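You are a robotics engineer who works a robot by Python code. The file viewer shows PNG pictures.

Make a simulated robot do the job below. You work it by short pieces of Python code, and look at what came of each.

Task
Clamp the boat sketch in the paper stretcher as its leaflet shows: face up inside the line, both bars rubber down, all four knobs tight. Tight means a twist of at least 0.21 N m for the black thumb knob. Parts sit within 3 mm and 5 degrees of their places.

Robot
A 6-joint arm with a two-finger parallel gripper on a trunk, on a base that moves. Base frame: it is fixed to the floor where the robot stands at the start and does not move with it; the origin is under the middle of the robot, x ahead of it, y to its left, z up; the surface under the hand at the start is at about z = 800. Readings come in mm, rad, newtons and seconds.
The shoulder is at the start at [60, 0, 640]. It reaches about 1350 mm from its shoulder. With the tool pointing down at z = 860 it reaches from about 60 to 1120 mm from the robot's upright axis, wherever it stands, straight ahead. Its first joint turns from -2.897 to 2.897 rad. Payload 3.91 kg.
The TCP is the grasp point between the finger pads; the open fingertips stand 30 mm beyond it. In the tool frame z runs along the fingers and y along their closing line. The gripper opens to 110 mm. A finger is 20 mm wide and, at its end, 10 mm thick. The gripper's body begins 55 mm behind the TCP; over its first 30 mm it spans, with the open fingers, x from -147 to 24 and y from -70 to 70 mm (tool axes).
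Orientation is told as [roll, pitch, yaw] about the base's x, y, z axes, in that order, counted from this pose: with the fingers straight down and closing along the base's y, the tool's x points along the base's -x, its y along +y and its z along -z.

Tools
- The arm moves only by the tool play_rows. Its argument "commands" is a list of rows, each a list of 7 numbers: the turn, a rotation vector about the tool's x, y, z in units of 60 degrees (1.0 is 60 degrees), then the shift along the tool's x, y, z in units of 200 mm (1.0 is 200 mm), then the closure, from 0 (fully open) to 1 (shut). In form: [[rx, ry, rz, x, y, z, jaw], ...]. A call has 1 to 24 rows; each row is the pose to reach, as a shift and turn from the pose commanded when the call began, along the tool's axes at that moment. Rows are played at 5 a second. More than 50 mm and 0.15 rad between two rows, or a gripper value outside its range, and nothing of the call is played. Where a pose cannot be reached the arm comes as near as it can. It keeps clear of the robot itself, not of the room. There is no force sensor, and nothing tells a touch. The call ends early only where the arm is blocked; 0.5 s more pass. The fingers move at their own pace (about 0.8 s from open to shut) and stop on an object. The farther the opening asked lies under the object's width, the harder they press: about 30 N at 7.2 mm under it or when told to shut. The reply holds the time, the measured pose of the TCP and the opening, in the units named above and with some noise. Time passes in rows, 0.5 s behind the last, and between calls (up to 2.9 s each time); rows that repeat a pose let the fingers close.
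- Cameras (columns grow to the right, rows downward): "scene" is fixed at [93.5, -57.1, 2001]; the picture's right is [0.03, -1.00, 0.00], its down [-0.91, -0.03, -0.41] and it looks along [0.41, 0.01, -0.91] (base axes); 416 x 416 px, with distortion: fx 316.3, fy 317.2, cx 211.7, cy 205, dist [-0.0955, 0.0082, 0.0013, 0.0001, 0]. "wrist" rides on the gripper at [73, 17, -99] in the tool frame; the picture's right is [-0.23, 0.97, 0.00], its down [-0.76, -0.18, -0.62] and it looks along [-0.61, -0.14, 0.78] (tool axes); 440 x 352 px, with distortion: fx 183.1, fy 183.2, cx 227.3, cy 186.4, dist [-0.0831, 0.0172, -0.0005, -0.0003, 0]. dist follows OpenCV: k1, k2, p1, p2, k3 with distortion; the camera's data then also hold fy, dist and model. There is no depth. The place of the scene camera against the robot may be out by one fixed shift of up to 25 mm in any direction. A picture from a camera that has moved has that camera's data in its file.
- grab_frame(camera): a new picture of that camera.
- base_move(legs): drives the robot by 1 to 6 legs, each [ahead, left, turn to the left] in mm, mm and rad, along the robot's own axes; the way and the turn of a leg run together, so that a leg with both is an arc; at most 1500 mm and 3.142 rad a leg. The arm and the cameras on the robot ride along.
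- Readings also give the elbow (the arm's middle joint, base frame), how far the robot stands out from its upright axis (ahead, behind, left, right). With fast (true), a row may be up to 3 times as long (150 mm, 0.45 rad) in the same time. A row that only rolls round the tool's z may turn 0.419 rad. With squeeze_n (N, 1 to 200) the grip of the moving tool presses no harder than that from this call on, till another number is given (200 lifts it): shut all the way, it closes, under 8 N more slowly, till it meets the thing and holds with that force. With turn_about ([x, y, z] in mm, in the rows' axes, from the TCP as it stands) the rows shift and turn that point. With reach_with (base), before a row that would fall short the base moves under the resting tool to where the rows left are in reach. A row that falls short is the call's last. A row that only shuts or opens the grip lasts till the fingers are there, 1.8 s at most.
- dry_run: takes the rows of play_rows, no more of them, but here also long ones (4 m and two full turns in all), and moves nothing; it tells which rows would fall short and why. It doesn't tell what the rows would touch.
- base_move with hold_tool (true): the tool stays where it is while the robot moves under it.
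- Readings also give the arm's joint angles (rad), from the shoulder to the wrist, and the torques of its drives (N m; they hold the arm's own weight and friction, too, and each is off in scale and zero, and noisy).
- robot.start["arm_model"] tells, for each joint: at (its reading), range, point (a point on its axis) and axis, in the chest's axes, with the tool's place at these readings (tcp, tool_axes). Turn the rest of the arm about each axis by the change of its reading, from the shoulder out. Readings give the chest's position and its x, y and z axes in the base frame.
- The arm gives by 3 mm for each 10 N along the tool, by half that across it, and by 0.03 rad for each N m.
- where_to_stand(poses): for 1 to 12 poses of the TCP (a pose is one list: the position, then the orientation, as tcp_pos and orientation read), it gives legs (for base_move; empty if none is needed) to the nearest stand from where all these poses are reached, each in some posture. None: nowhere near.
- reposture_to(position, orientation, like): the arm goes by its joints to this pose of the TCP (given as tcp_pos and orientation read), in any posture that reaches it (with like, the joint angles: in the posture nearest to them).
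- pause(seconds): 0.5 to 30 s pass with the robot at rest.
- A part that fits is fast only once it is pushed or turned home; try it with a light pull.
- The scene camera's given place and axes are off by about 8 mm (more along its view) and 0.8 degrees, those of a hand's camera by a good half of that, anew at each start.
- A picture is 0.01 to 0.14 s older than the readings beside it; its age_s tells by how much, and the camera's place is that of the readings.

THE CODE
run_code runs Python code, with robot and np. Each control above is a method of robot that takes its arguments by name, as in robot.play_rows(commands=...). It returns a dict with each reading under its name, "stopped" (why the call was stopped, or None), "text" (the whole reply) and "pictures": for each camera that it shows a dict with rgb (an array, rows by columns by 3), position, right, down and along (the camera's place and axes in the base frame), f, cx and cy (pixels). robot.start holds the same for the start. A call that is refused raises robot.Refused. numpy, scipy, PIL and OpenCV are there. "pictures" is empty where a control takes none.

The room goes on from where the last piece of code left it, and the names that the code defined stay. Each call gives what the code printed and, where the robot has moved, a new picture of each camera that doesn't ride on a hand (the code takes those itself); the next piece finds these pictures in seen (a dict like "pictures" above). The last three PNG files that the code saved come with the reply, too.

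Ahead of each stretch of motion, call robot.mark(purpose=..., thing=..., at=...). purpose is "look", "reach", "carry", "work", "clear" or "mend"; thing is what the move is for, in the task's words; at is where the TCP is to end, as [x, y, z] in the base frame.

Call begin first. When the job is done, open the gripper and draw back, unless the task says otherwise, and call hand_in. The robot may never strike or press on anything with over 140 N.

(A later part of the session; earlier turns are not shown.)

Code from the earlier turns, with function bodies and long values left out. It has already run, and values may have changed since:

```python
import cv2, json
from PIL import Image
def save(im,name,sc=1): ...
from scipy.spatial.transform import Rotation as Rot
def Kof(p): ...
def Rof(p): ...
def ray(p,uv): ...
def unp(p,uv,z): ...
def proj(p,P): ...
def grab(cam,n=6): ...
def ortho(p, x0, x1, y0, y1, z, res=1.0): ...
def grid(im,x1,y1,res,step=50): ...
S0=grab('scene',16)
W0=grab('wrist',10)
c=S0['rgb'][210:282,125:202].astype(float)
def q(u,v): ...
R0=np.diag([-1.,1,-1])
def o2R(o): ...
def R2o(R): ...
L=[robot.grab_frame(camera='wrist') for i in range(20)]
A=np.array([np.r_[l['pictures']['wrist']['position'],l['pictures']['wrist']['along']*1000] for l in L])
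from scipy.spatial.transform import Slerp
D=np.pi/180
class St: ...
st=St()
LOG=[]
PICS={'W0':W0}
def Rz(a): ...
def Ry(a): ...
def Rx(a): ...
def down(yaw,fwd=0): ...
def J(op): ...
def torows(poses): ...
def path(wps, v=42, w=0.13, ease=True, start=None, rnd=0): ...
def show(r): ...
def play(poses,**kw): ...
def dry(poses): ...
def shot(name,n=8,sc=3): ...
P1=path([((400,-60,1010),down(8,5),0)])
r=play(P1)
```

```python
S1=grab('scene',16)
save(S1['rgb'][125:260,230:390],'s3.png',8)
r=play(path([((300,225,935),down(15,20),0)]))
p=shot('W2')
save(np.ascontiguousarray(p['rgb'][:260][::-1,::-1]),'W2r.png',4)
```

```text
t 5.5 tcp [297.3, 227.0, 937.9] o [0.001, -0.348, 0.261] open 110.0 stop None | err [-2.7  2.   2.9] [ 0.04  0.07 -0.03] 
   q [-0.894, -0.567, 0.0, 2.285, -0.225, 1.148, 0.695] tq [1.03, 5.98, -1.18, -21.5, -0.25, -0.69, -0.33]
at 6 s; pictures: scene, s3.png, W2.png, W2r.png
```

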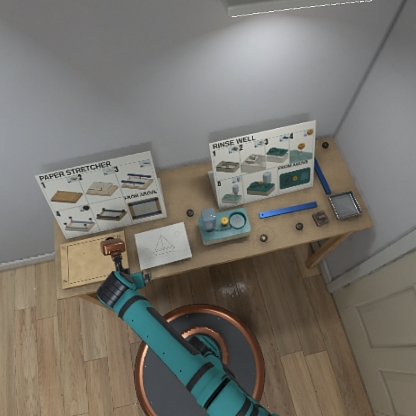

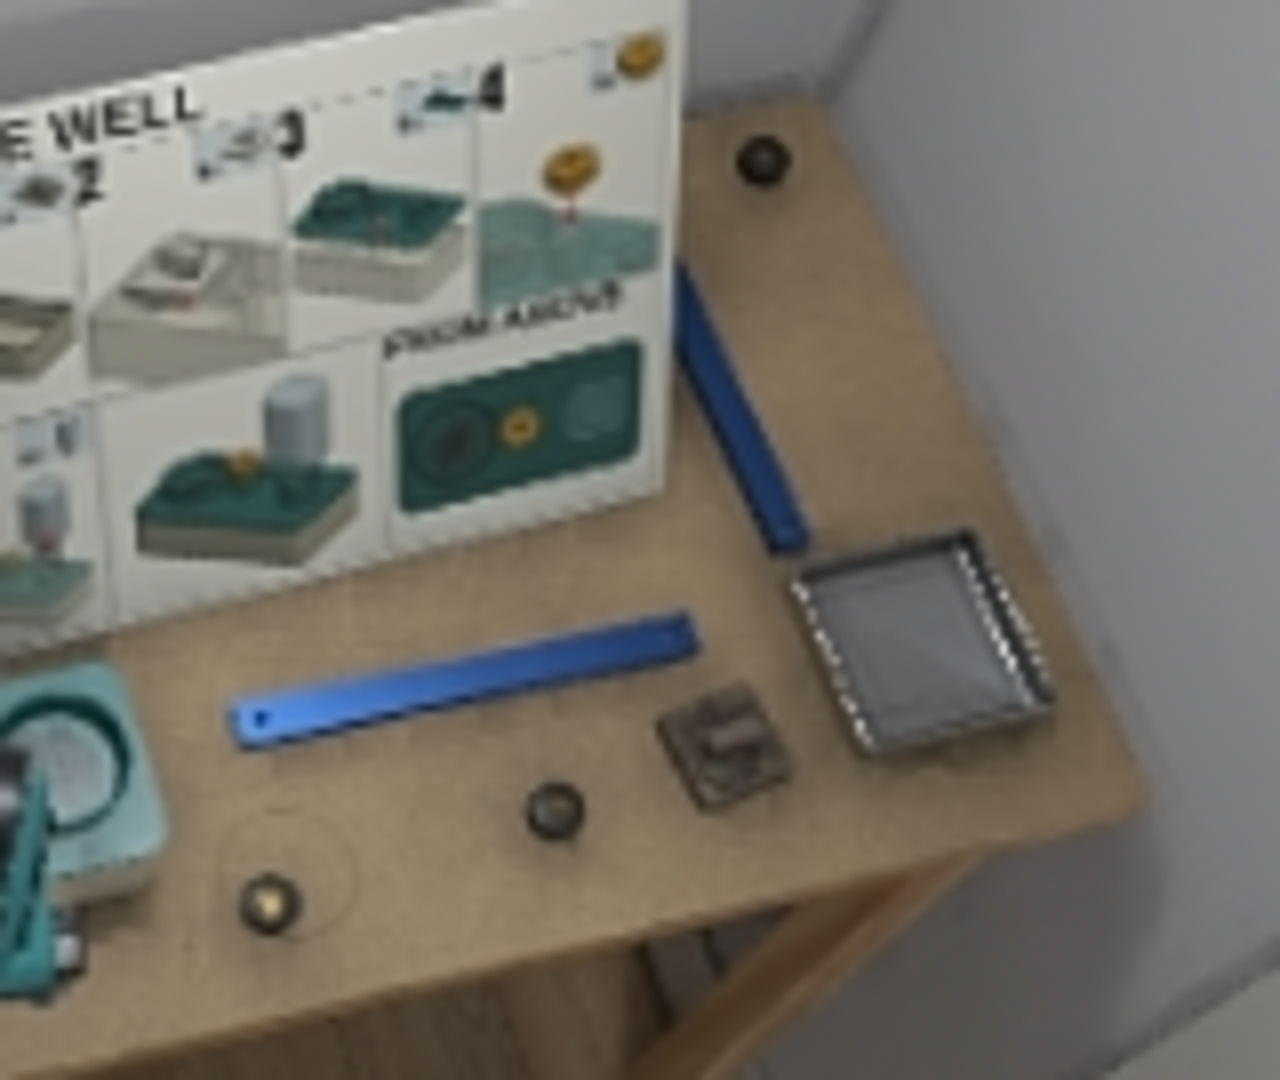

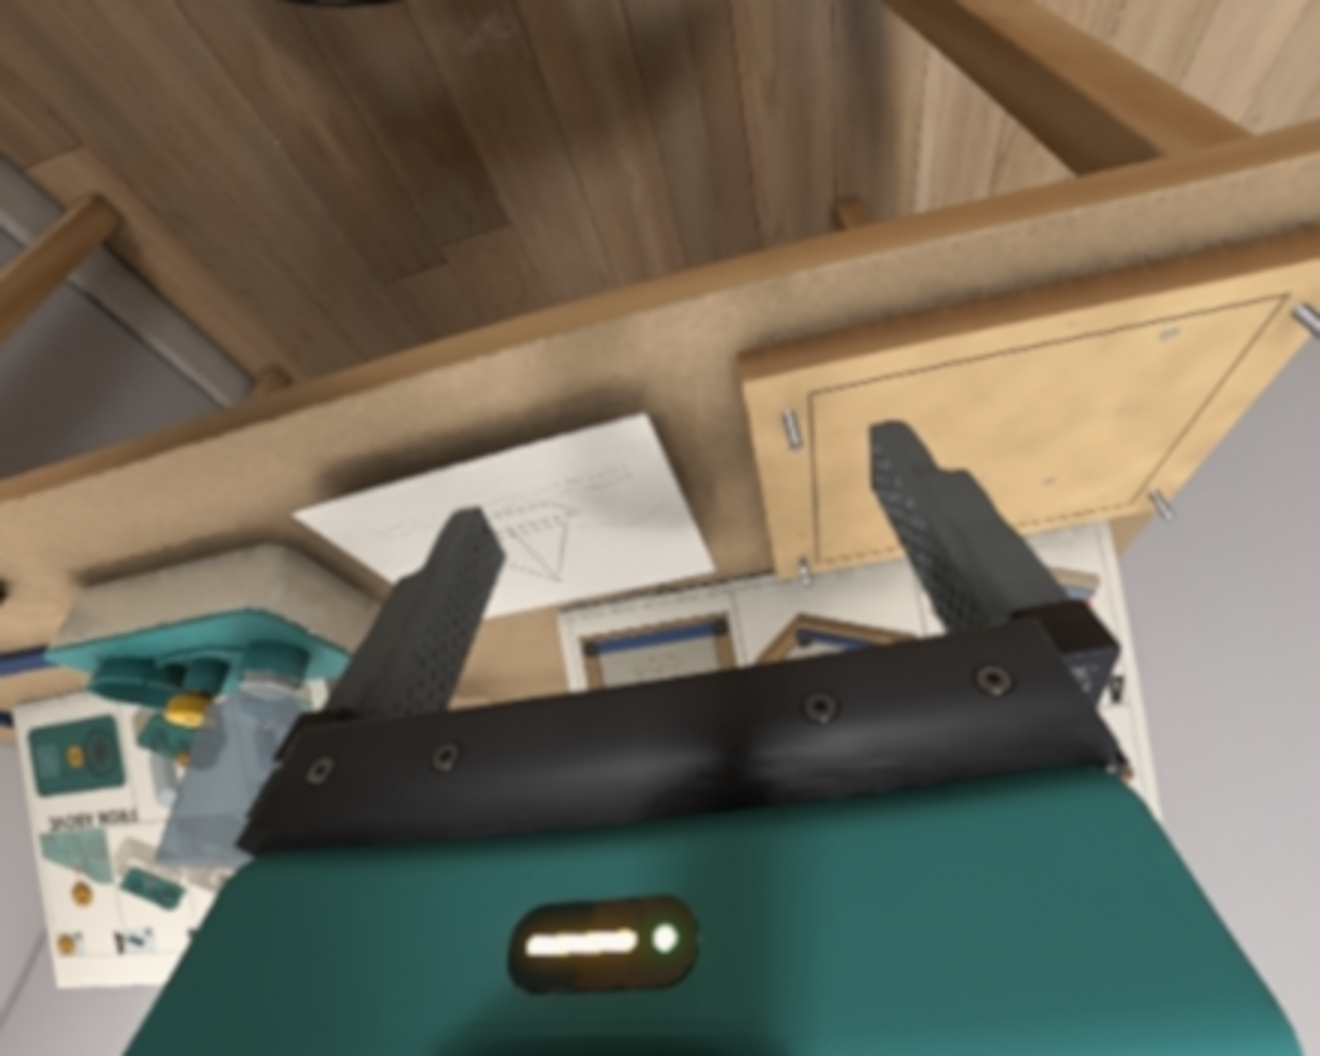

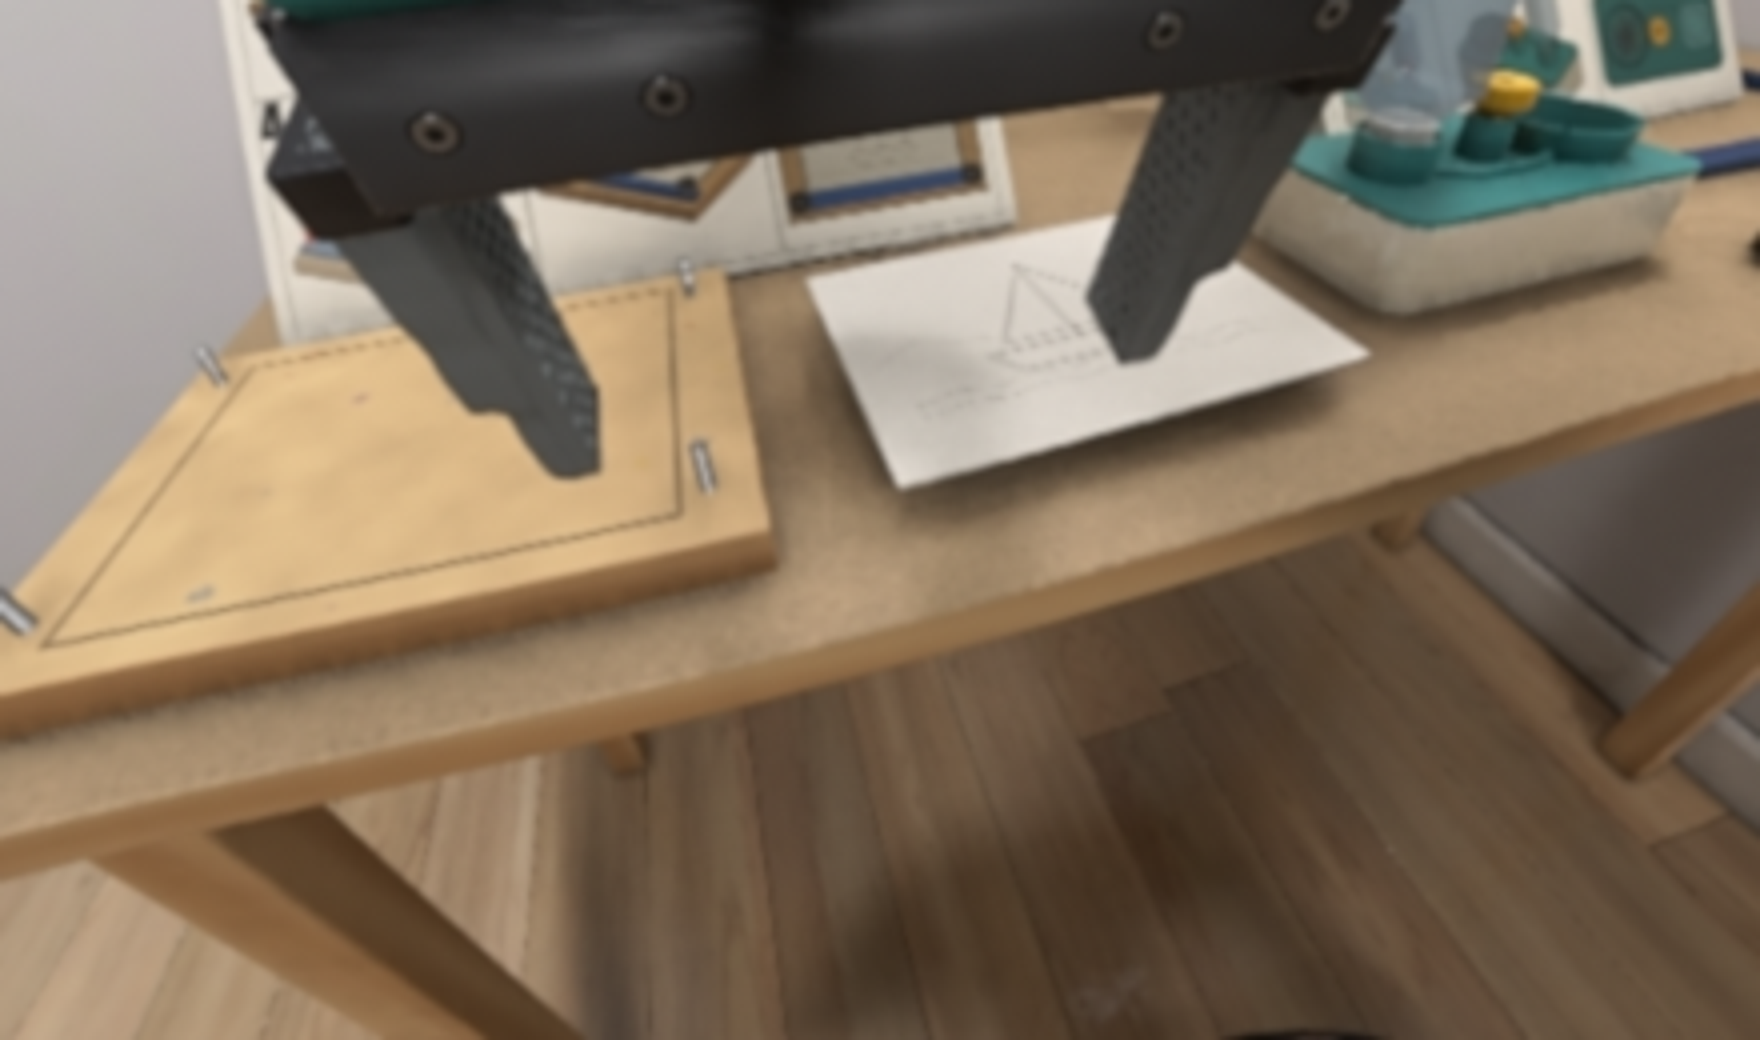

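```python
W1=PICS['W1']; W2=PICS['W2']
def u3(u,v,s=3): return ((u+.5)/s-.5,(v+.5)/s-.5)
def tri(obs):
    A=np.zeros((3,3)); b=np.zeros(3)
    for p,uv in obs:
        d=ray(p,[uv])[0]; d/=np.linalg.norm(d); M=np.eye(3)-np.outer(d,d); A+=M; b+=M@p['position']
    X=np.linalg.solve(A,b)
    return X,[proj(p,X)[0]-uv for p,uv in obs]
for nm,a,b in [('NR',(852,323),(292,513)),('NL',(1266,166),(646,414)),('FL',(1203,424),(715,571)),('top',(1042,440),(558,580)),('knob',(654,601),(186,716))]:
    print(nm,tri([(W1,u3(*a)),(W2,u3(*b))]))
for k,p in PICS.items():
    print(k,p['Rt'].T@(p['position']-p['tcp']),p['Rt'].T@p['along']*100,p['Rt'].T@p['right']*100)
TA=15.3*D
def crop(p,u0,v0,u1,v1,name,sc=10,gain=1,off=0,marks=None):
    im=p['rgb'][v0:v1,u0:u1].astype(np.float32)
    im=cv2.resize(im,None,fx=sc,fy=sc,interpolation=cv2.INTER_CUBIC)
    im=np.ascontiguousarray(((im-off)*gain).clip(0,255).astype(np.uint8))
    for u in range((u0+9)//10*10,u1,10):
        c=int((u-u0+.5)*sc); cv2.line(im,(c,0),(c,8),(255,0,0),1); cv2.putText(im,str(u),(c-12,20),0,.4,(255,0,0),1)
    for v in range((v0+9)//10*10,v1,10):
        c=int((v-v0+.5)*sc); cv2.line(im,(0,c),(8,c),(255,0,0),1); cv2.putText(im,str(v),(10,c+4),0,.4,(255,0,0),1)
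    if marks is not None:
        for u,v in marks:
            cv2.circle(im,(int((u-u0+.5)*sc*16),int((v-v0+.5)*sc*16)),24,(0,255,0),-1,cv2.LINE_AA,4)
    if name: Image.fromarray(im).save(name)
    return im
crop(W2,230,60,440,210,'a.png',7)
crop(W1,330,130,440,290,'b.png',8)
crop(W2,80,110,250,220,'c.png',8,gain=1.6);
```

```text
NR (array([428.76,  30.91, 817.96]), [array([0.27, 0.44]), array([-0.38, -0.39])])
NL (array([367.95, 221.94, 817.  ]), [array([0.41, 0.54]), array([-0.38, -0.61])])
FL (array([506.57, 266.47, 819.17]), [array([0.29, 0.26]), array([-0.18, -0.29])])
top (array([511.45, 161.88, 817.71]), [array([0.34, 0.4 ]), array([-0.27, -0.42])])
knob (array([552.68, -89.13, 888.31]), [array([-0.27, -0.39]), array([0.3 , 0.32])])
W0 [  73.82   17.83 -100.79] [-60.65 -14.26  78.21] [-22.7   97.39   0.13]
W1 [ 72.46  18.75 -98.95] [-60.78 -14.36  78.1 ] [-22.92  97.34   0.07]
W2 [ 73.84  16.88 -97.72] [-60.91 -14.27  78.01] [-22.68  97.39   0.1 ]
at 6 s; pictures: a.png, b.png, c.png
```

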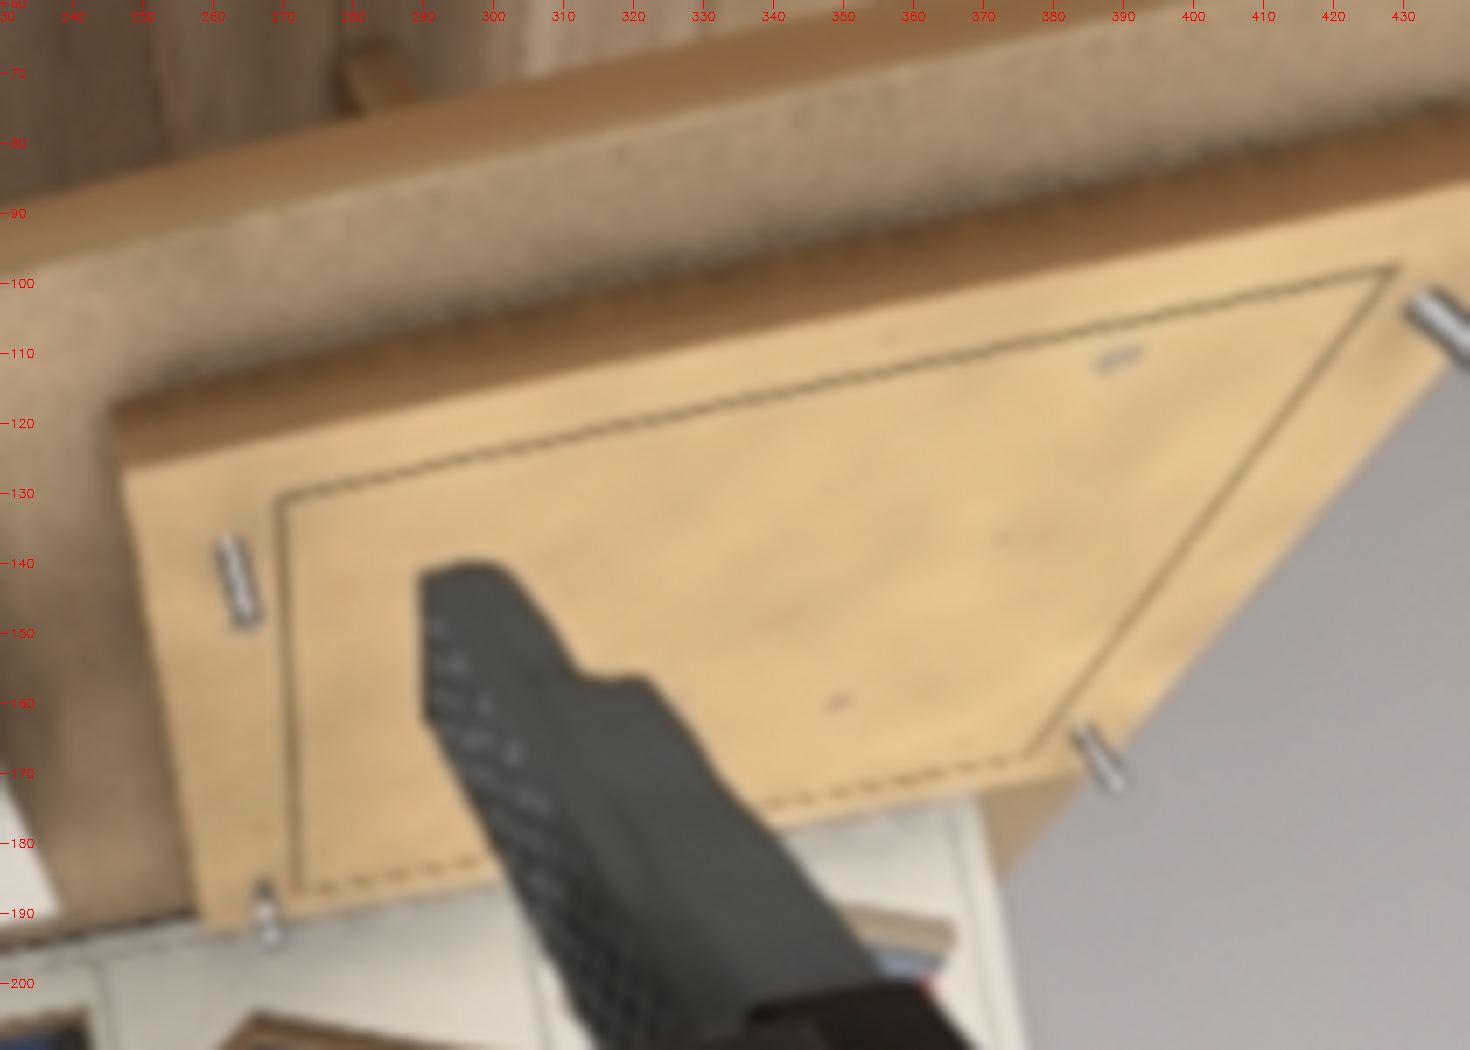

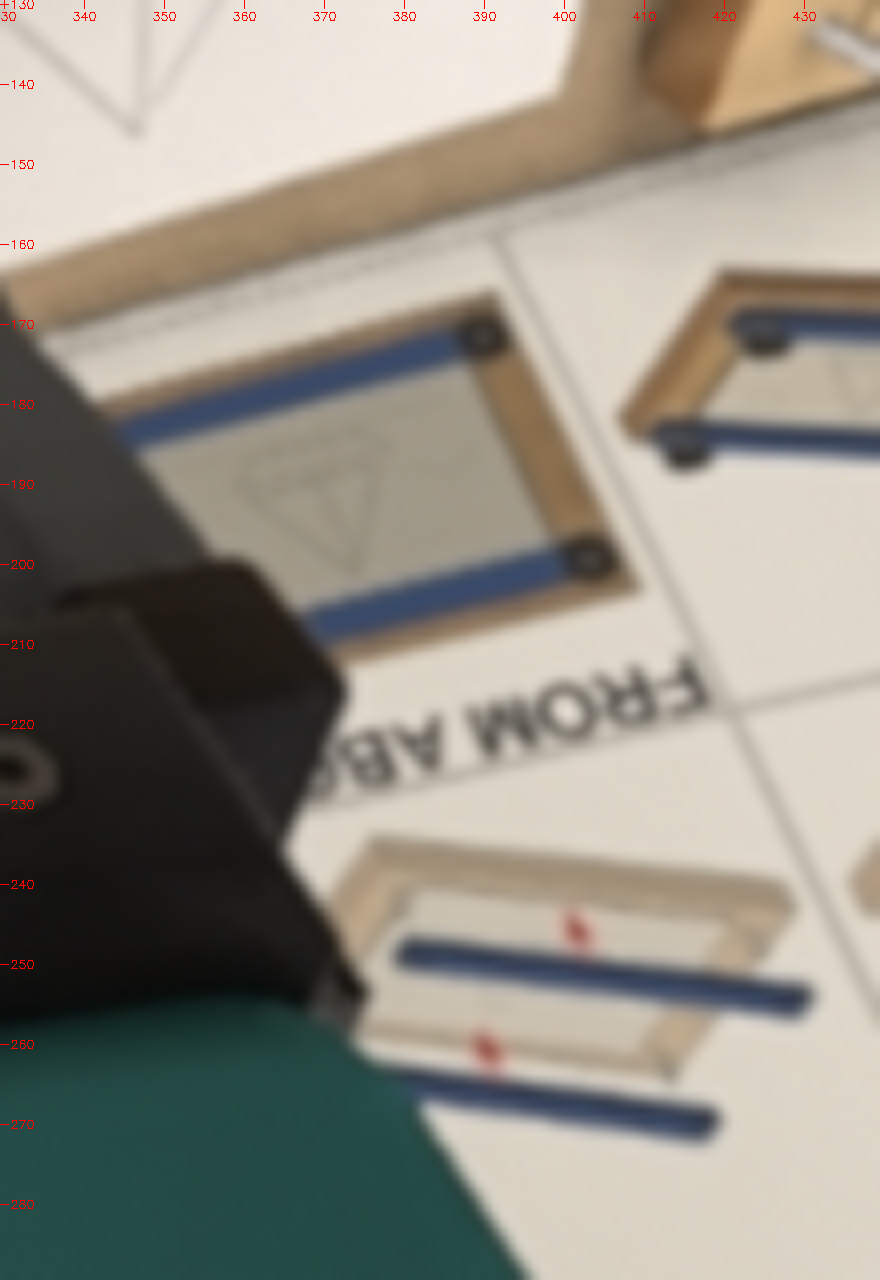

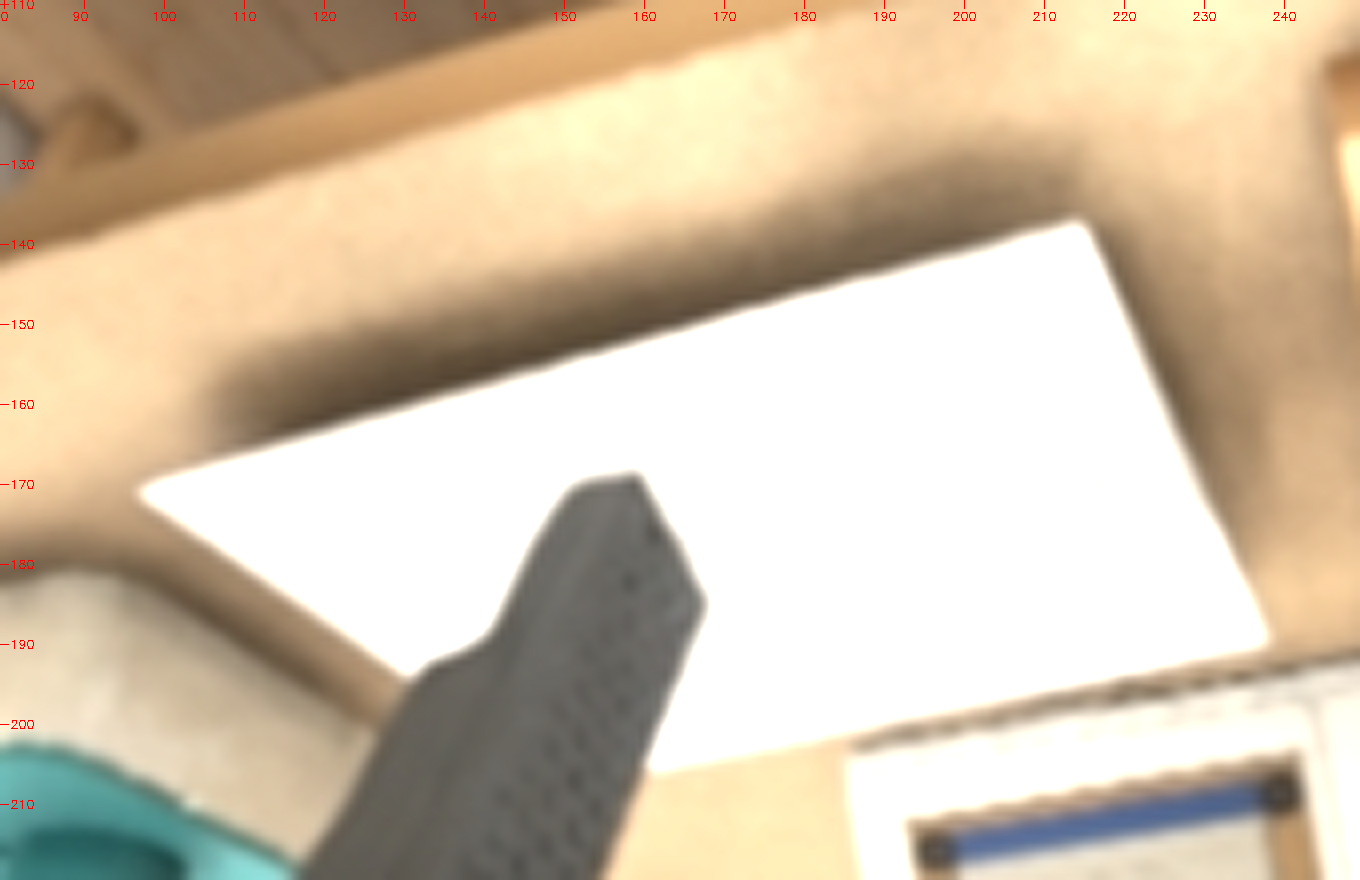

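```python
Rc0=np.mean([p['Rt'].T@Rof(p) for p in PICS.values()],0); u_,_,v_=np.linalg.svd(Rc0); Rc0=u_@v_
tc0=np.array([73.,17,-99])
print(Rc0*100)
def toolcam(p,Rc=None,tc=None):
    q=dict(p); Rc=Rc0 if Rc is None else Rc; q['position']=tc0 if tc is None else tc
    q['right'],q['down'],q['along']=Rc.T; return q
T=toolcam(W2)
pts=[[x,y,30] for x in(10,-10) for y in (55,-55,65,-65)]
print(np.c_[pts,proj(T,pts)])
def onplane(p,uv,ax,val):
    d=ray(p,uv); o=np.array(p['position']); return o+d*((val-o[ax])/d[:,ax])[:,None]
print(onplane(T,[(289.5,141.5),(300,140),(312.5,155.5),(321.5,156.5),(332,171),(355,199)],0,10))
a=crop(W2,275,130,375,220,None,8,gain=1.5,marks=proj(T,pts)); b=crop(W2,95,155,180,245,None,8,gain=1.5,marks=proj(T,pts))
Image.fromarray(np.hstack([b,a])).save('a.png')
S2=grab('scene',16)
a=crop(S2,85,225,155,315,None,8,gain=1.3); b=crop(S1,180,185,250,275,None,8,gain=1.3);c=crop(S0,285,165,375,255,None,8,gain=1.3)
Image.fromarray(np.hstack([a,b,c])).save('b.png')
```

```text
[[-22.77 -76.07 -60.78]
 [ 97.37 -17.72 -14.29]
 [  0.1  -62.44  78.11]]
[[ 10.    55.    30.   296.52 133.42]
 [ 10.   -55.    30.   159.92 162.32]
 [ 10.    65.    30.   310.02 130.75]
 [ 10.   -65.    30.   149.15 164.75]
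 [-10.    55.    30.   296.67 156.47]
 [-10.   -55.    30.   169.85 181.16]
 [-10.    65.    30.   309.12 154.11]
 [-10.   -65.    30.   159.7  183.19]]
[[ 10.    47.    19.68]
 [ 10.    54.09  18.87]
 [ 10.    54.69  -3.28]
 [ 10.    58.95  -6.1 ]
 [ 10.    58.46 -21.14]
 [ 10.    58.99 -42.93]]
at 6 s; pictures: a.png, b.png
```

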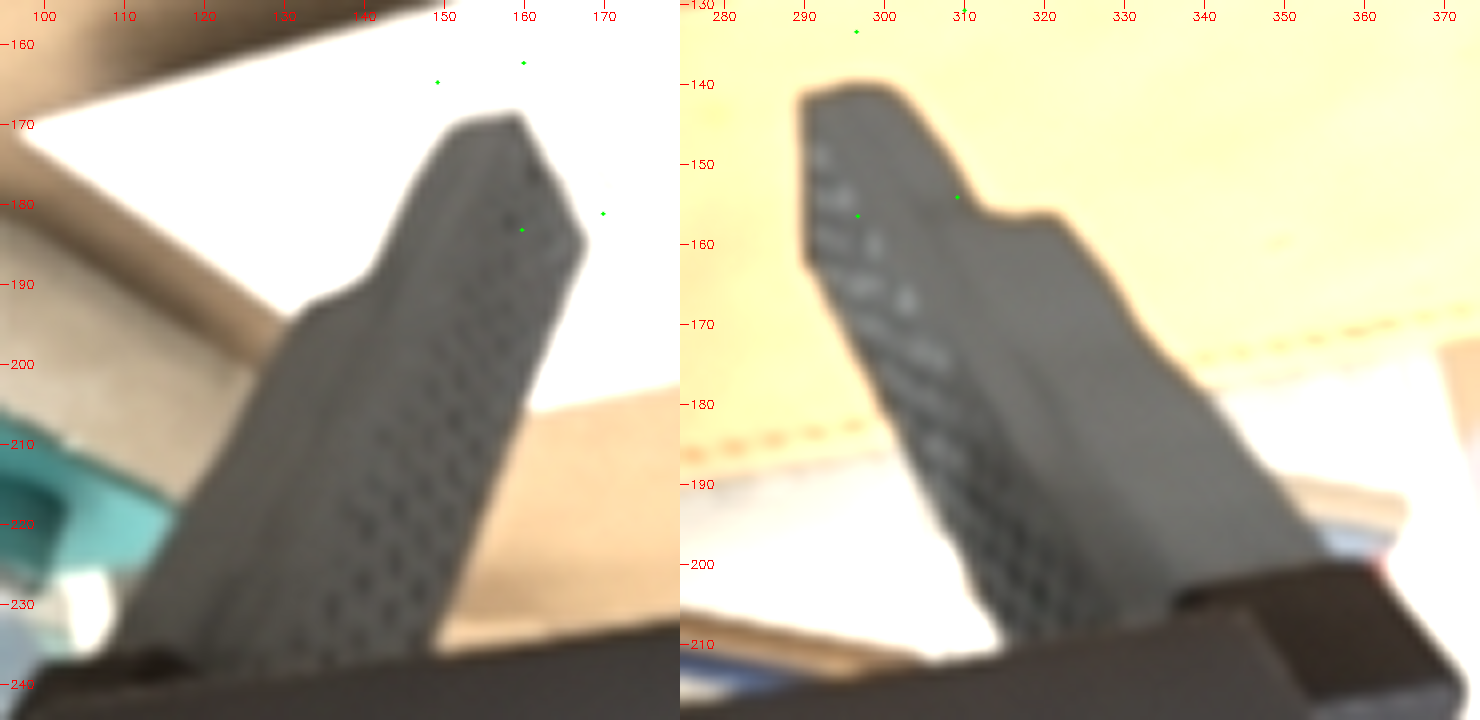

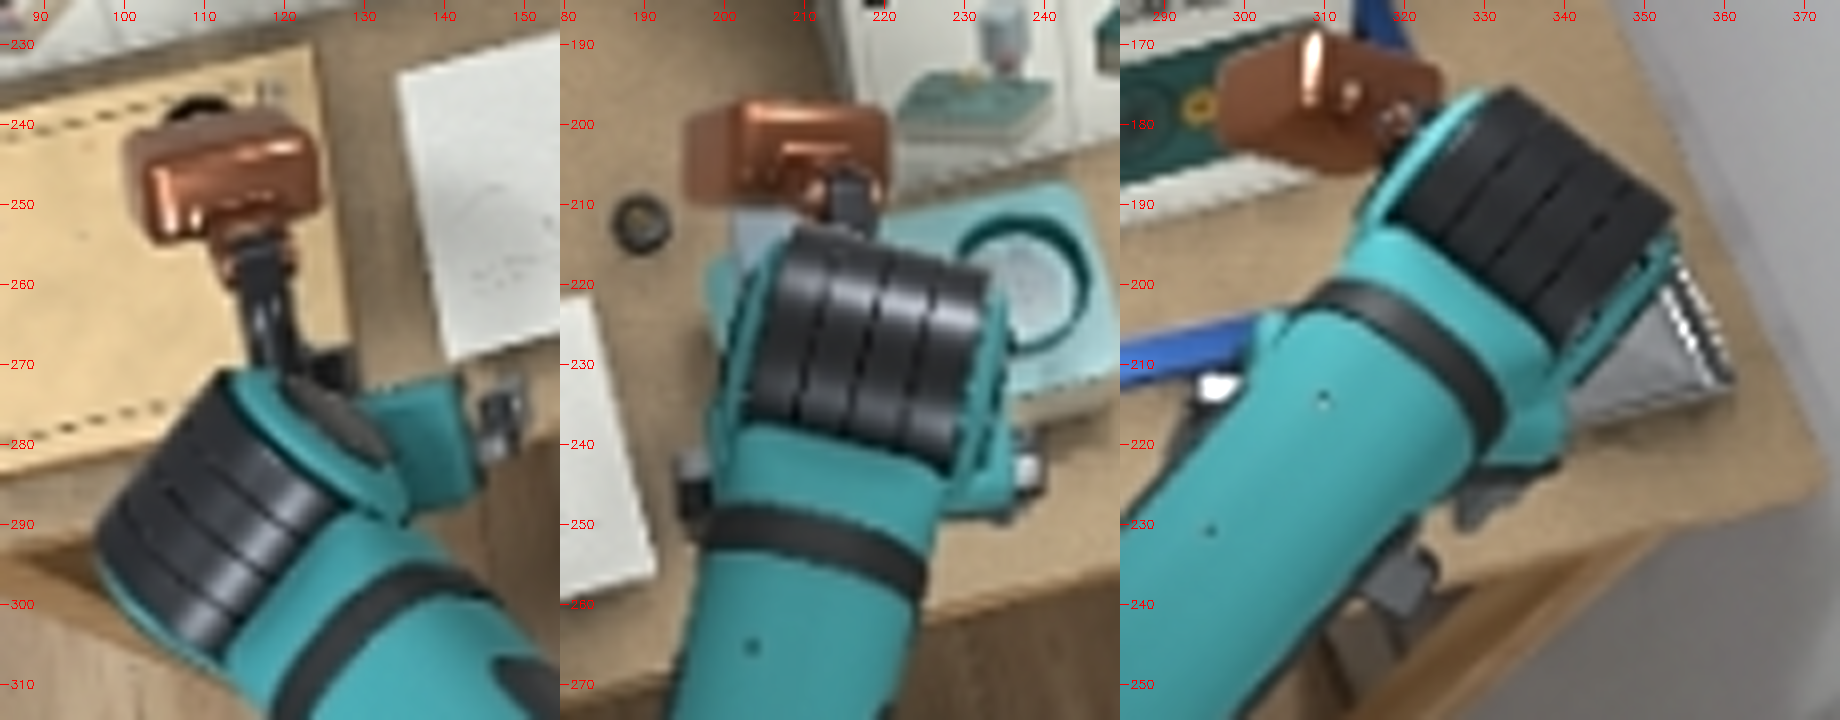

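```python
from scipy.optimize import least_squares
am=robot.start['arm_model']; qa=np.array(am['at']); AX=np.array(am['axis']); PT=np.array(am['point']); RG=np.array(am['range'])
def fk(q,base=(0,0,0),full=False):
    R=np.eye(3); t=np.zeros(3); pts=[]
    for i in range(7):
        pts.append(R@PT[i]+t)
        if i==2: continue
        Ri=Rot.from_rotvec(AX[i]/np.linalg.norm(AX[i])*(q[i]-qa[i])).as_matrix()
        t=R@(PT[i]-Ri@PT[i])+t; R=R@Ri
    p=R@np.array(am['tcp'])+t; Rt=R@np.array(am['tool_axes']).T
    B=Rz(base[2]); o=np.array([base[0],base[1],0])+B@np.array([60,0,640.])
    if full: return B@p+o,B@Rt,np.array(pts)@B.T+o
    return B@p+o,B@Rt
IDX=[0,1,3,4,5,6]
def ik(p,R,q0,base=(0,0,0)):
    def f(x):
        q=np.zeros(7); q[IDX]=x; a,b=fk(q,base)
        return np.r_[a-p,Rot.from_matrix(b@R.T).as_rotvec()*300]
    s=least_squares(f,np.array(q0)[IDX],method='lm'); q=np.zeros(7); q[IDX]=s.x
    ok=np.abs(s.fun).max()<.5 and all(RG[i,0]<=q[i]<=RG[i,1] for i in IDX)
    return q,ok
for k,p in PICS.items(): print(k,fk(p['q'])[0]-p['tcp'],R2o(fk(p['q'])[1])-R2o(p['Rt']))
def level(yaw,tilt=0):
    z=Rz(yaw*D)@Ry(tilt*D)@np.array([1.,0,0]); x=Rz(yaw*D)@np.array([0,1.,0]); return np.array([x,np.cross(z,x),z]).T
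def follow(poses,q,base,every=3):
    for i,(p,R,j) in enumerate(poses):
        q,ok=ik(p,R,q,base)
        if i%every==0 or not ok or i==len(poses)-1: print('  ',i,p,q,ok)
    return q
for base in [(-60,-220,0),(-120,-150,0)]:
    print(base)
    s0=(st.p+np.array([base[0],base[1],0]),st.R,0); q=np.array(st.last['joint angles'])
    P=path([((300,95,835),level(17.7,5),.8),((380,120,818),level(17.7,0),.8),((370,120,880),level(17.7,0),1),((290,380,880),level(15.7,0),1),((290,380,820),level(15.7,0),1),((260,370,900),level(15.7,10),1),((340,400,900),down(15.7,10),0)],start=s0)
    follow(P,q,base)
```

```text
W0 [-6.22  1.85  5.73] [-0. -0.  0.]
W1 [-2.9   2.34  2.66] [-0. -0.  0.]
W2 [-3.18  1.43  0.86] [-0. -0.  0.]
(-60, -220, 0)
   0 [242.29   8.44 931.18] [-0.86 -0.57  0.    2.31 -0.21  1.08  0.71] True
   3 [254.81  27.22 910.31] [-0.85 -0.61  0.    2.41 -0.22  0.76  1.01] True
   6 [267.33  45.99 889.45] [-0.9  -0.63  0.    2.52 -0.54  0.46  1.61] True
   8 [275.67  58.51 875.55] [-0.96 -0.6   0.    2.59 -1.18  0.37  2.45] False
   9 [279.84  64.77 868.59] [-1.   -0.57  0.    2.62 -1.53  0.42  2.91] False
   10 [284.02  71.02 861.64] [-1.04 -0.54  0.    2.64 -1.78  0.51  3.28] False
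   11 [288.19  77.28 854.69] [-1.07 -0.49  0.    2.67 -1.94  0.64  3.55] False
   12 [292.36  83.54 847.73] [-1.11 -0.43  0.    2.68 -2.02  0.78  3.76] False
   13 [296.53  89.8  840.78] [-1.14 -0.37  0.    2.69 -2.06  0.92  3.93] False
   14 [306.53  97.04 833.61] [-1.15 -0.29  0.    2.69 -2.1   1.04  4.09] False
   15 [345.17 109.12 825.4 ] [-1.05 -0.2   0.    2.66 -2.25  1.06  4.21] False
   16 [379.35 120.   822.02] [-0.98 -0.13  0.    2.63 -2.36  1.08  4.28] False
   17 [372.77 120.   862.8 ] [-1.   -0.21  0.    2.6  -2.3   1.01  4.18] False
   18 [362.97 142.83 880.  ] [-1.06 -0.21  0.    2.56 -2.21  1.02  4.11] False
   19 [350.83 182.31 880.  ] [-1.14 -0.15  0.    2.51 -2.14  1.08  4.07] False
   20 [338.68 221.79 880.  ] [-1.21 -0.1   0.    2.45 -2.07  1.12  4.05] False
   21 [326.53 261.27 880.  ] [-1.27 -0.04  0.    2.4  -2.02  1.16  4.02] False
   22 [314.38 300.75 880.  ] [-1.32  0.02  0.    2.33 -1.97  1.2   4.  ] False
   23 [302.24 340.23 880.  ] [-1.36  0.07  0.    2.27 -1.93  1.23  3.98] False
   24 [290.09 379.71 880.  ] [-1.4   0.13  0.    2.2  -1.89  1.25  3.95] False
   25 [290.   380.   838.99] [-1.4   0.18  0.    2.23 -1.91  1.28  4.03] False
   26 [282.22 377.41 840.75] [-1.41  0.16  0.    2.23 -1.86  1.24  4.  ] False
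   27 [267.81 372.6  879.17] [-1.43  0.08  0.    2.2  -1.74  1.17  3.86] False
   28 [262.46 370.92 900.  ] [-1.43  0.04  0.    2.17 -1.67  1.1   3.72] False
   29 [267.82 372.93 900.  ] [-1.41  0.01  0.    2.17 -1.64  0.99  3.59] False
   30 [273.19 374.95 900.  ] [-1.38 -0.01  0.    2.16 -1.59  0.88  3.44] False
   31 [278.56 376.96 900.  ] [-1.35 -0.02  0.    2.15 -1.51  0.78  3.27] False
   32 [283.92 378.97 900.  ] [-1.32 -0.03  0.    2.13 -1.4   0.69  3.06] False
   33 [289.29 380.98 900.  ] [-1.29 -0.03  0.    2.1  -1.25  0.62  2.81] True
   36 [305.39 387.02 900.  ] [-1.21 -0.01  0.    2.   -0.65  0.6   1.95] True
   39 [321.49 393.06 900.  ] [-1.14  0.06  0.    1.87 -0.27  0.82  1.31] True
   42 [337.59 399.09 900.  ] [-1.11  0.15  0.    1.72 -0.14  1.11  0.92] True
   43 [340. 400. 900.] [-1.1   0.17  0.    1.7  -0.14  1.16  0.88] True
(-120, -150, 0)
   0 [184.59  75.76 931.18] [-0.85 -0.57  0.    2.31 -0.2   1.08  0.7 ] True
   3 [209.62  79.94 910.31] [-0.76 -0.62  0.    2.41 -0.15  0.75  0.88] True
   6 [234.66  84.11 889.45] [-0.71 -0.63  0.    2.52 -0.22  0.39  1.2 ] True
   8 [251.34  86.89 875.55] [-0.71 -0.62  0.    2.59 -0.81  0.18  1.97] False
   9 [259.69  88.28 868.59] [-0.72 -0.6   0.    2.63 -1.62  0.17  2.88] False
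   10 [268.03  89.67 861.64] [-0.74 -0.57  0.    2.66 -2.14  0.27  3.49] False
   11 [276.38  91.06 854.69] [-0.76 -0.53  0.    2.68 -2.33  0.41  3.79] False
   12 [284.72  92.45 847.73] [-0.78 -0.48  0.    2.71 -2.4   0.56  3.98] False
   13 [293.07  93.84 840.78] [-0.81 -0.42  0.    2.72 -2.42  0.71  4.12] False
   14 [306.53  97.04 833.61] [-0.81 -0.35  0.    2.73 -2.44  0.85  4.25] False
   15 [345.17 109.12 825.4 ] [-0.75 -0.23  0.    2.69 -2.58  0.92  4.37] False
   16 [379.35 120.   822.02] [-0.7  -0.15  0.    2.65 -2.67  0.99  4.44] False
   17 [372.77 120.   862.8 ] [-0.71 -0.24  0.    2.62 -2.61  0.88  4.36] False
   18 [362.97 142.83 880.  ] [-0.79 -0.25  0.    2.59 -2.5   0.88  4.27] False
   19 [350.83 182.31 880.  ] [-0.89 -0.21  0.    2.55 -2.37  0.94  4.2 ] False
   20 [338.68 221.79 880.  ] [-0.99 -0.16  0.    2.51 -2.27  0.99  4.14] False
   21 [326.53 261.27 880.  ] [-1.07 -0.11  0.    2.47 -2.19  1.04  4.1 ] False
   22 [314.38 300.75 880.  ] [-1.14 -0.06  0.    2.42 -2.12  1.09  4.07] False
   23 [302.24 340.23 880.  ] [-1.2  -0.    0.    2.36 -2.06  1.13  4.04] False
   24 [290.09 379.71 880.  ] [-1.25  0.05  0.    2.3  -2.01  1.16  4.01] False
   25 [290.   380.   838.99] [-1.26  0.1   0.    2.33 -2.04  1.2   4.1 ] False
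   26 [282.22 377.41 840.75] [-1.27  0.08  0.    2.33 -1.99  1.16  4.06] False
   27 [267.81 372.6  879.17] [-1.29 -0.    0.    2.3  -1.86  1.07  3.9 ] False
   28 [262.46 370.92 900.  ] [-1.29 -0.05  0.    2.27 -1.77  0.98  3.75] False
   29 [267.82 372.93 900.  ] [-1.26 -0.07  0.    2.26 -1.74  0.87  3.62] False
   30 [273.19 374.95 900.  ] [-1.23 -0.09  0.    2.25 -1.69  0.75  3.46] False
   31 [278.56 376.96 900.  ] [-1.19 -0.1   0.    2.23 -1.6   0.65  3.27] False
   32 [283.92 378.97 900.  ] [-1.16 -0.11  0.    2.21 -1.46  0.56  3.03] False
   33 [289.29 380.98 900.  ] [-1.13 -0.11  0.    2.18 -1.26  0.49  2.73] True
   36 [305.39 387.02 900.  ] [-1.05 -0.07  0.    2.07 -0.53  0.52  1.73] True
   39 [321.49 393.06 900.  ] [-1.    0.    0.    1.93 -0.19  0.78  1.13] True
   42 [337.59 399.09 900.  ] [-0.97  0.1   0.    1.78 -0.12  1.09  0.78] True
   43 [340. 400. 900.] [-0.97  0.12  0.    1.76 -0.12  1.13  0.74] True
at 6 s; pictures: none, as the robot has not moved
```

```python
def level(yaw,tilt=0):
    z=Rz(yaw*D)@Ry(tilt*D)@np.array([1.,0,0]); x=Rz(yaw*D)@np.array([0,-1.,0]); return np.array([x,np.cross(z,x),z]).T
for base in [(-130,-300,0)]:
    print(base)
    s0=(st.p+np.array([base[0],base[1],0]),st.R,0); q=np.array(st.last['joint angles'])
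    P=path([((300,95,835),level(17.7,5),.8),((380,120,818),level(17.7,0),.8),((370,120,880),level(17.7,0),1),((290,380,880),level(15.7,0),1),((290,380,820),level(15.7,0),1),((260,370,900),level(15.7,10),1),((340,400,900),down(105.7,0),0)],start=s0)
    follow(P,q,base)
def tb(P): return np.array(P)@Rz(TA)
def bt(P): return np.array(P,float)@Rz(TA).T
print('table edge W2',tb(unp(W2,[(230,98.3),(300,81.5),(380,64),(100,137),(160,119.5)],800)))
print('board bottom W2',tb(unp(W2,[(245.3,117.2),(340,94.5),(430,75)],800)))
for z in (812,815,818): print(z,'board top',tb(unp(W2,[(246.9,126.8),(430,87.6),(258.7,192.5),(269.5,130.7),(429.3,97.4),(376.3,167.8),(272,186.8)],z)))
print('table edge W1',tb(unp(W1,[u3(600,318),u3(900,200),u3(300,452),u3(1200,88)],800)))
print('sheet',tb([[428.76,30.91,817.96],[367.95,221.94,817.],[506.57,266.47,819.17]]))
crop(W1,90,30,440,180,'a.png',4);crop(W0,90,0,440,240,'b.png',4);
```

```text
(-130, -300, 0)
   0 [174.89 -68.61 931.24] [-0.9  -0.55  0.    2.3  -0.28  1.12  0.68] True
   3 [201.56 -33.73 910.72] [-1.05 -0.47  0.    2.33 -0.63  1.04  0.73] True
   6 [228.23   1.15 890.21] [-1.13 -0.39  0.    2.39 -1.    0.99  0.78] True
   9 [254.9   36.02 869.69] [-1.16 -0.29  0.    2.45 -1.41  0.95  0.86] True
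   12 [281.57  70.9  849.18] [-1.13 -0.19  0.    2.51 -1.86  0.96  0.95] True
   15 [336.19 106.31 827.31] [-1.01 -0.04  0.    2.5  -2.28  1.03  1.08] True
   18 [365.42 134.89 880.  ] [-0.99 -0.04  0.    2.39 -2.28  0.99  1.01] True
   21 [328.59 254.57 880.  ] [-1.18  0.11  0.    2.23 -2.08  1.1   0.89] True
   24 [291.77 374.25 880.  ] [-1.31  0.26  0.    2.03 -1.94  1.17  0.79] True
   27 [269.35 373.12 875.06] [-1.34  0.23  0.    2.02 -1.81  1.1   0.71] True
   30 [277.45 376.54 900.  ] [-1.3   0.17  0.    1.9  -1.33  0.89  0.28] True
   33 [299.66 384.87 900.  ] [-1.21  0.2   0.    1.74 -0.74  0.88 -0.24] True
   36 [321.86 393.2  900.  ] [-1.11  0.29  0.    1.55 -0.26  1.1  -0.64] True
   39 [340. 400. 900.] [-1.04  0.39  0.    1.39  0.    1.36 -0.81] True
table edge W2 [[373.84 148.3  800.  ]
 [373.29 232.11 800.  ]
 [372.75 323.48 800.  ]
 [378.13 -42.34 800.  ]
 [377.72  53.33 800.  ]]
board bottom W2 [[406.45 162.45 800.  ]
 [402.83 286.1  800.  ]
 [401.58 396.53 800.  ]]
812 board top [[412.82 162.09 812.  ]
 [410.53 394.86 812.  ]
 [598.9  163.58 812.  ]
 [428.29 191.82 812.  ]
 [426.24 404.62 812.  ]
 [584.75 406.02 812.  ]
 [584.52 192.74 812.  ]]
815 board top [[410.19 162.02 815.  ]
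 [407.94 391.17 815.  ]
 [593.37 163.5  815.  ]
 [425.42 191.29 815.  ]
 [423.4  400.77 815.  ]
 [579.44 402.16 815.  ]
 [579.21 192.19 815.  ]]
818 board top [[407.56 161.96 818.  ]
 [405.34 387.48 818.  ]
 [587.84 163.41 818.  ]
 [422.55 190.76 818.  ]
 [420.56 396.93 818.  ]
 [574.13 398.29 818.  ]
 [573.91 191.65 818.  ]]
table edge W1 [[ 377.28 -210.31  800.  ]
 [ 375.92  -47.33  800.  ]
 [ 379.98 -432.8   800.  ]
 [ 374.77   90.41  800.  ]]
sheet [[421.72 -83.32 817.96]
 [413.47 116.98 817.  ]
 [558.93 123.36 819.17]]
at 6 s; pictures: a.png, b.png
```

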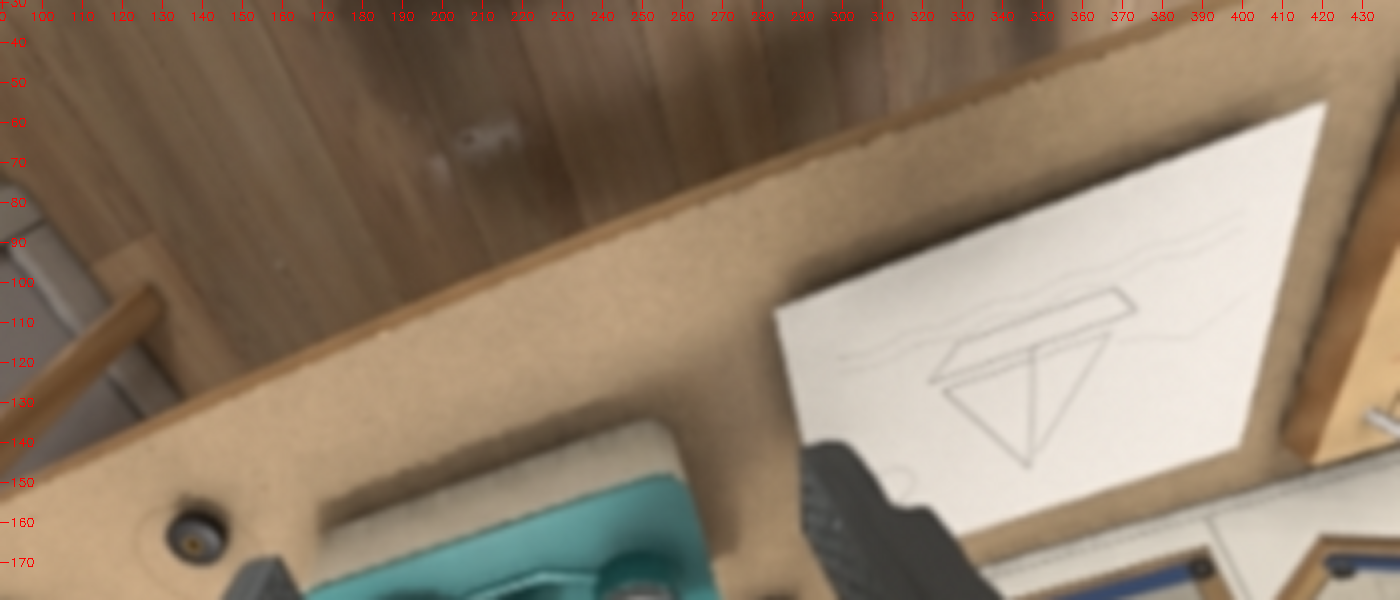

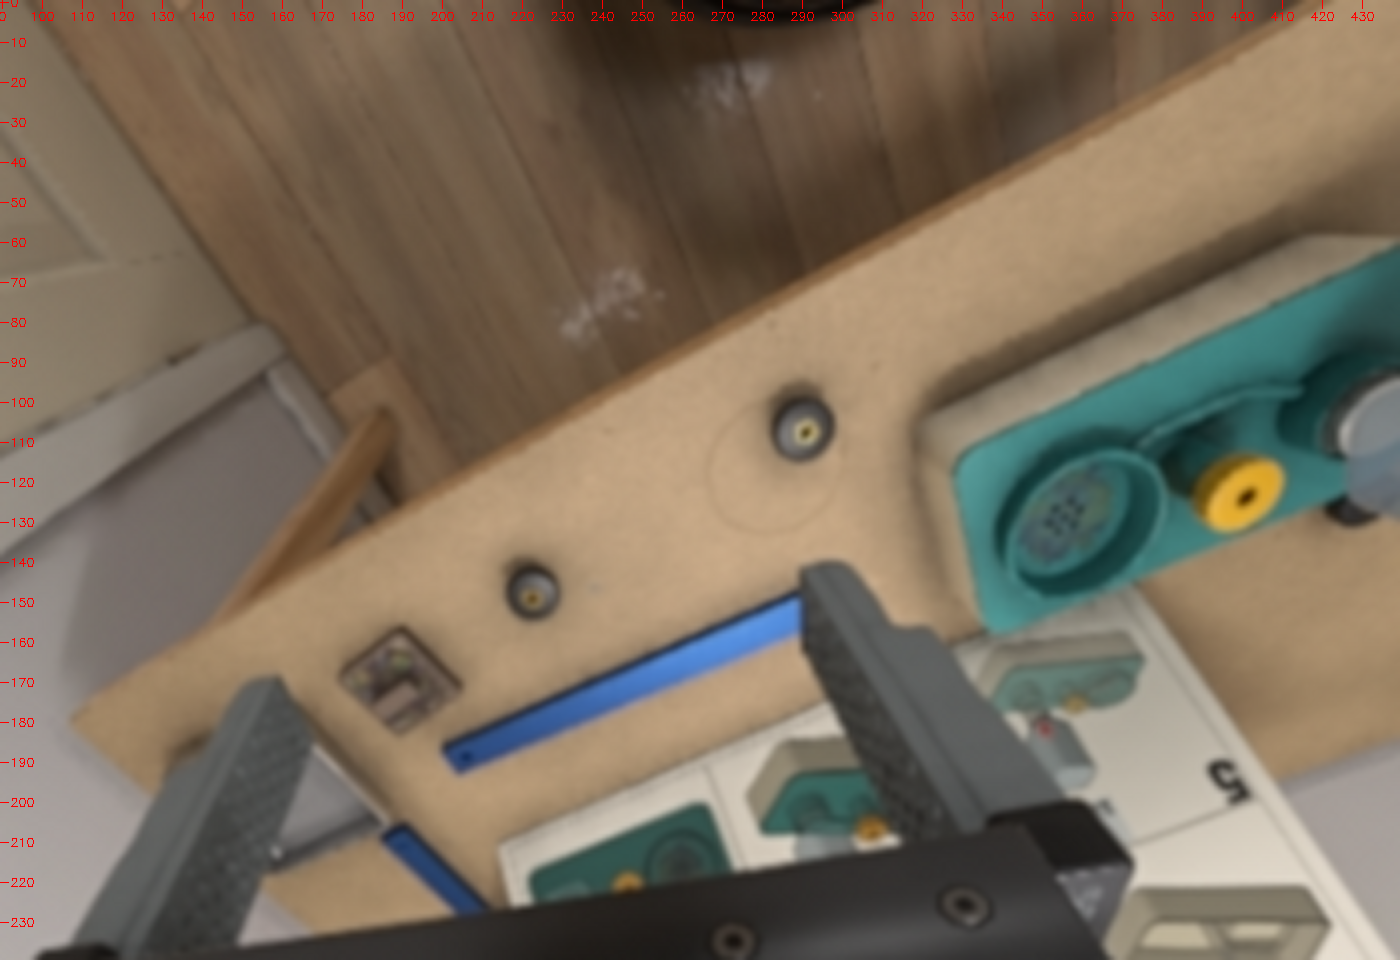

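```python
robot.mark(purpose='reach',thing='boat sketch',at=[381,121,818])
r=robot.base_move(legs=[[-130,-300,0]]); print(r['text']); st.last=r
print(r['pictures'].keys())
p=shot('W3')
print(p['position']-W2['position'],Rot.from_matrix(Rof(p)@Rof(W2).T).as_rotvec()/D)
```

```text
t: 7.8
tcp_pos: [166.1, -77.1, 936.3]
orientation: [0.002, -0.348, 0.263]
opening: 110.0
joint angles: [-0.89, -0.567, 0.0, 2.285, -0.222, 1.145, 0.691]
joint torques: [0.88, 5.78, -1.12, -21.86, -0.24, -0.55, -0.12]
elbow: [-246.5, -519.9, 1166.3]
robot x, y, heading: [-130.5, -304.6, 0.004]
stands out: [416.0, 305.0, 312.0, 314.0]
chest position: [-70.8, -305.0, 639.8]
chest axes: [[1.0, 0.0018, -0.0008], [-0.0018, 1.0, 0.0002], [0.0008, -0.0002, 1.0]]
dict_keys([])
[-131.2 -303.2    0.9] [0.11 0.1  0.14]
at 8 s; pictures: scene, W3.png
```

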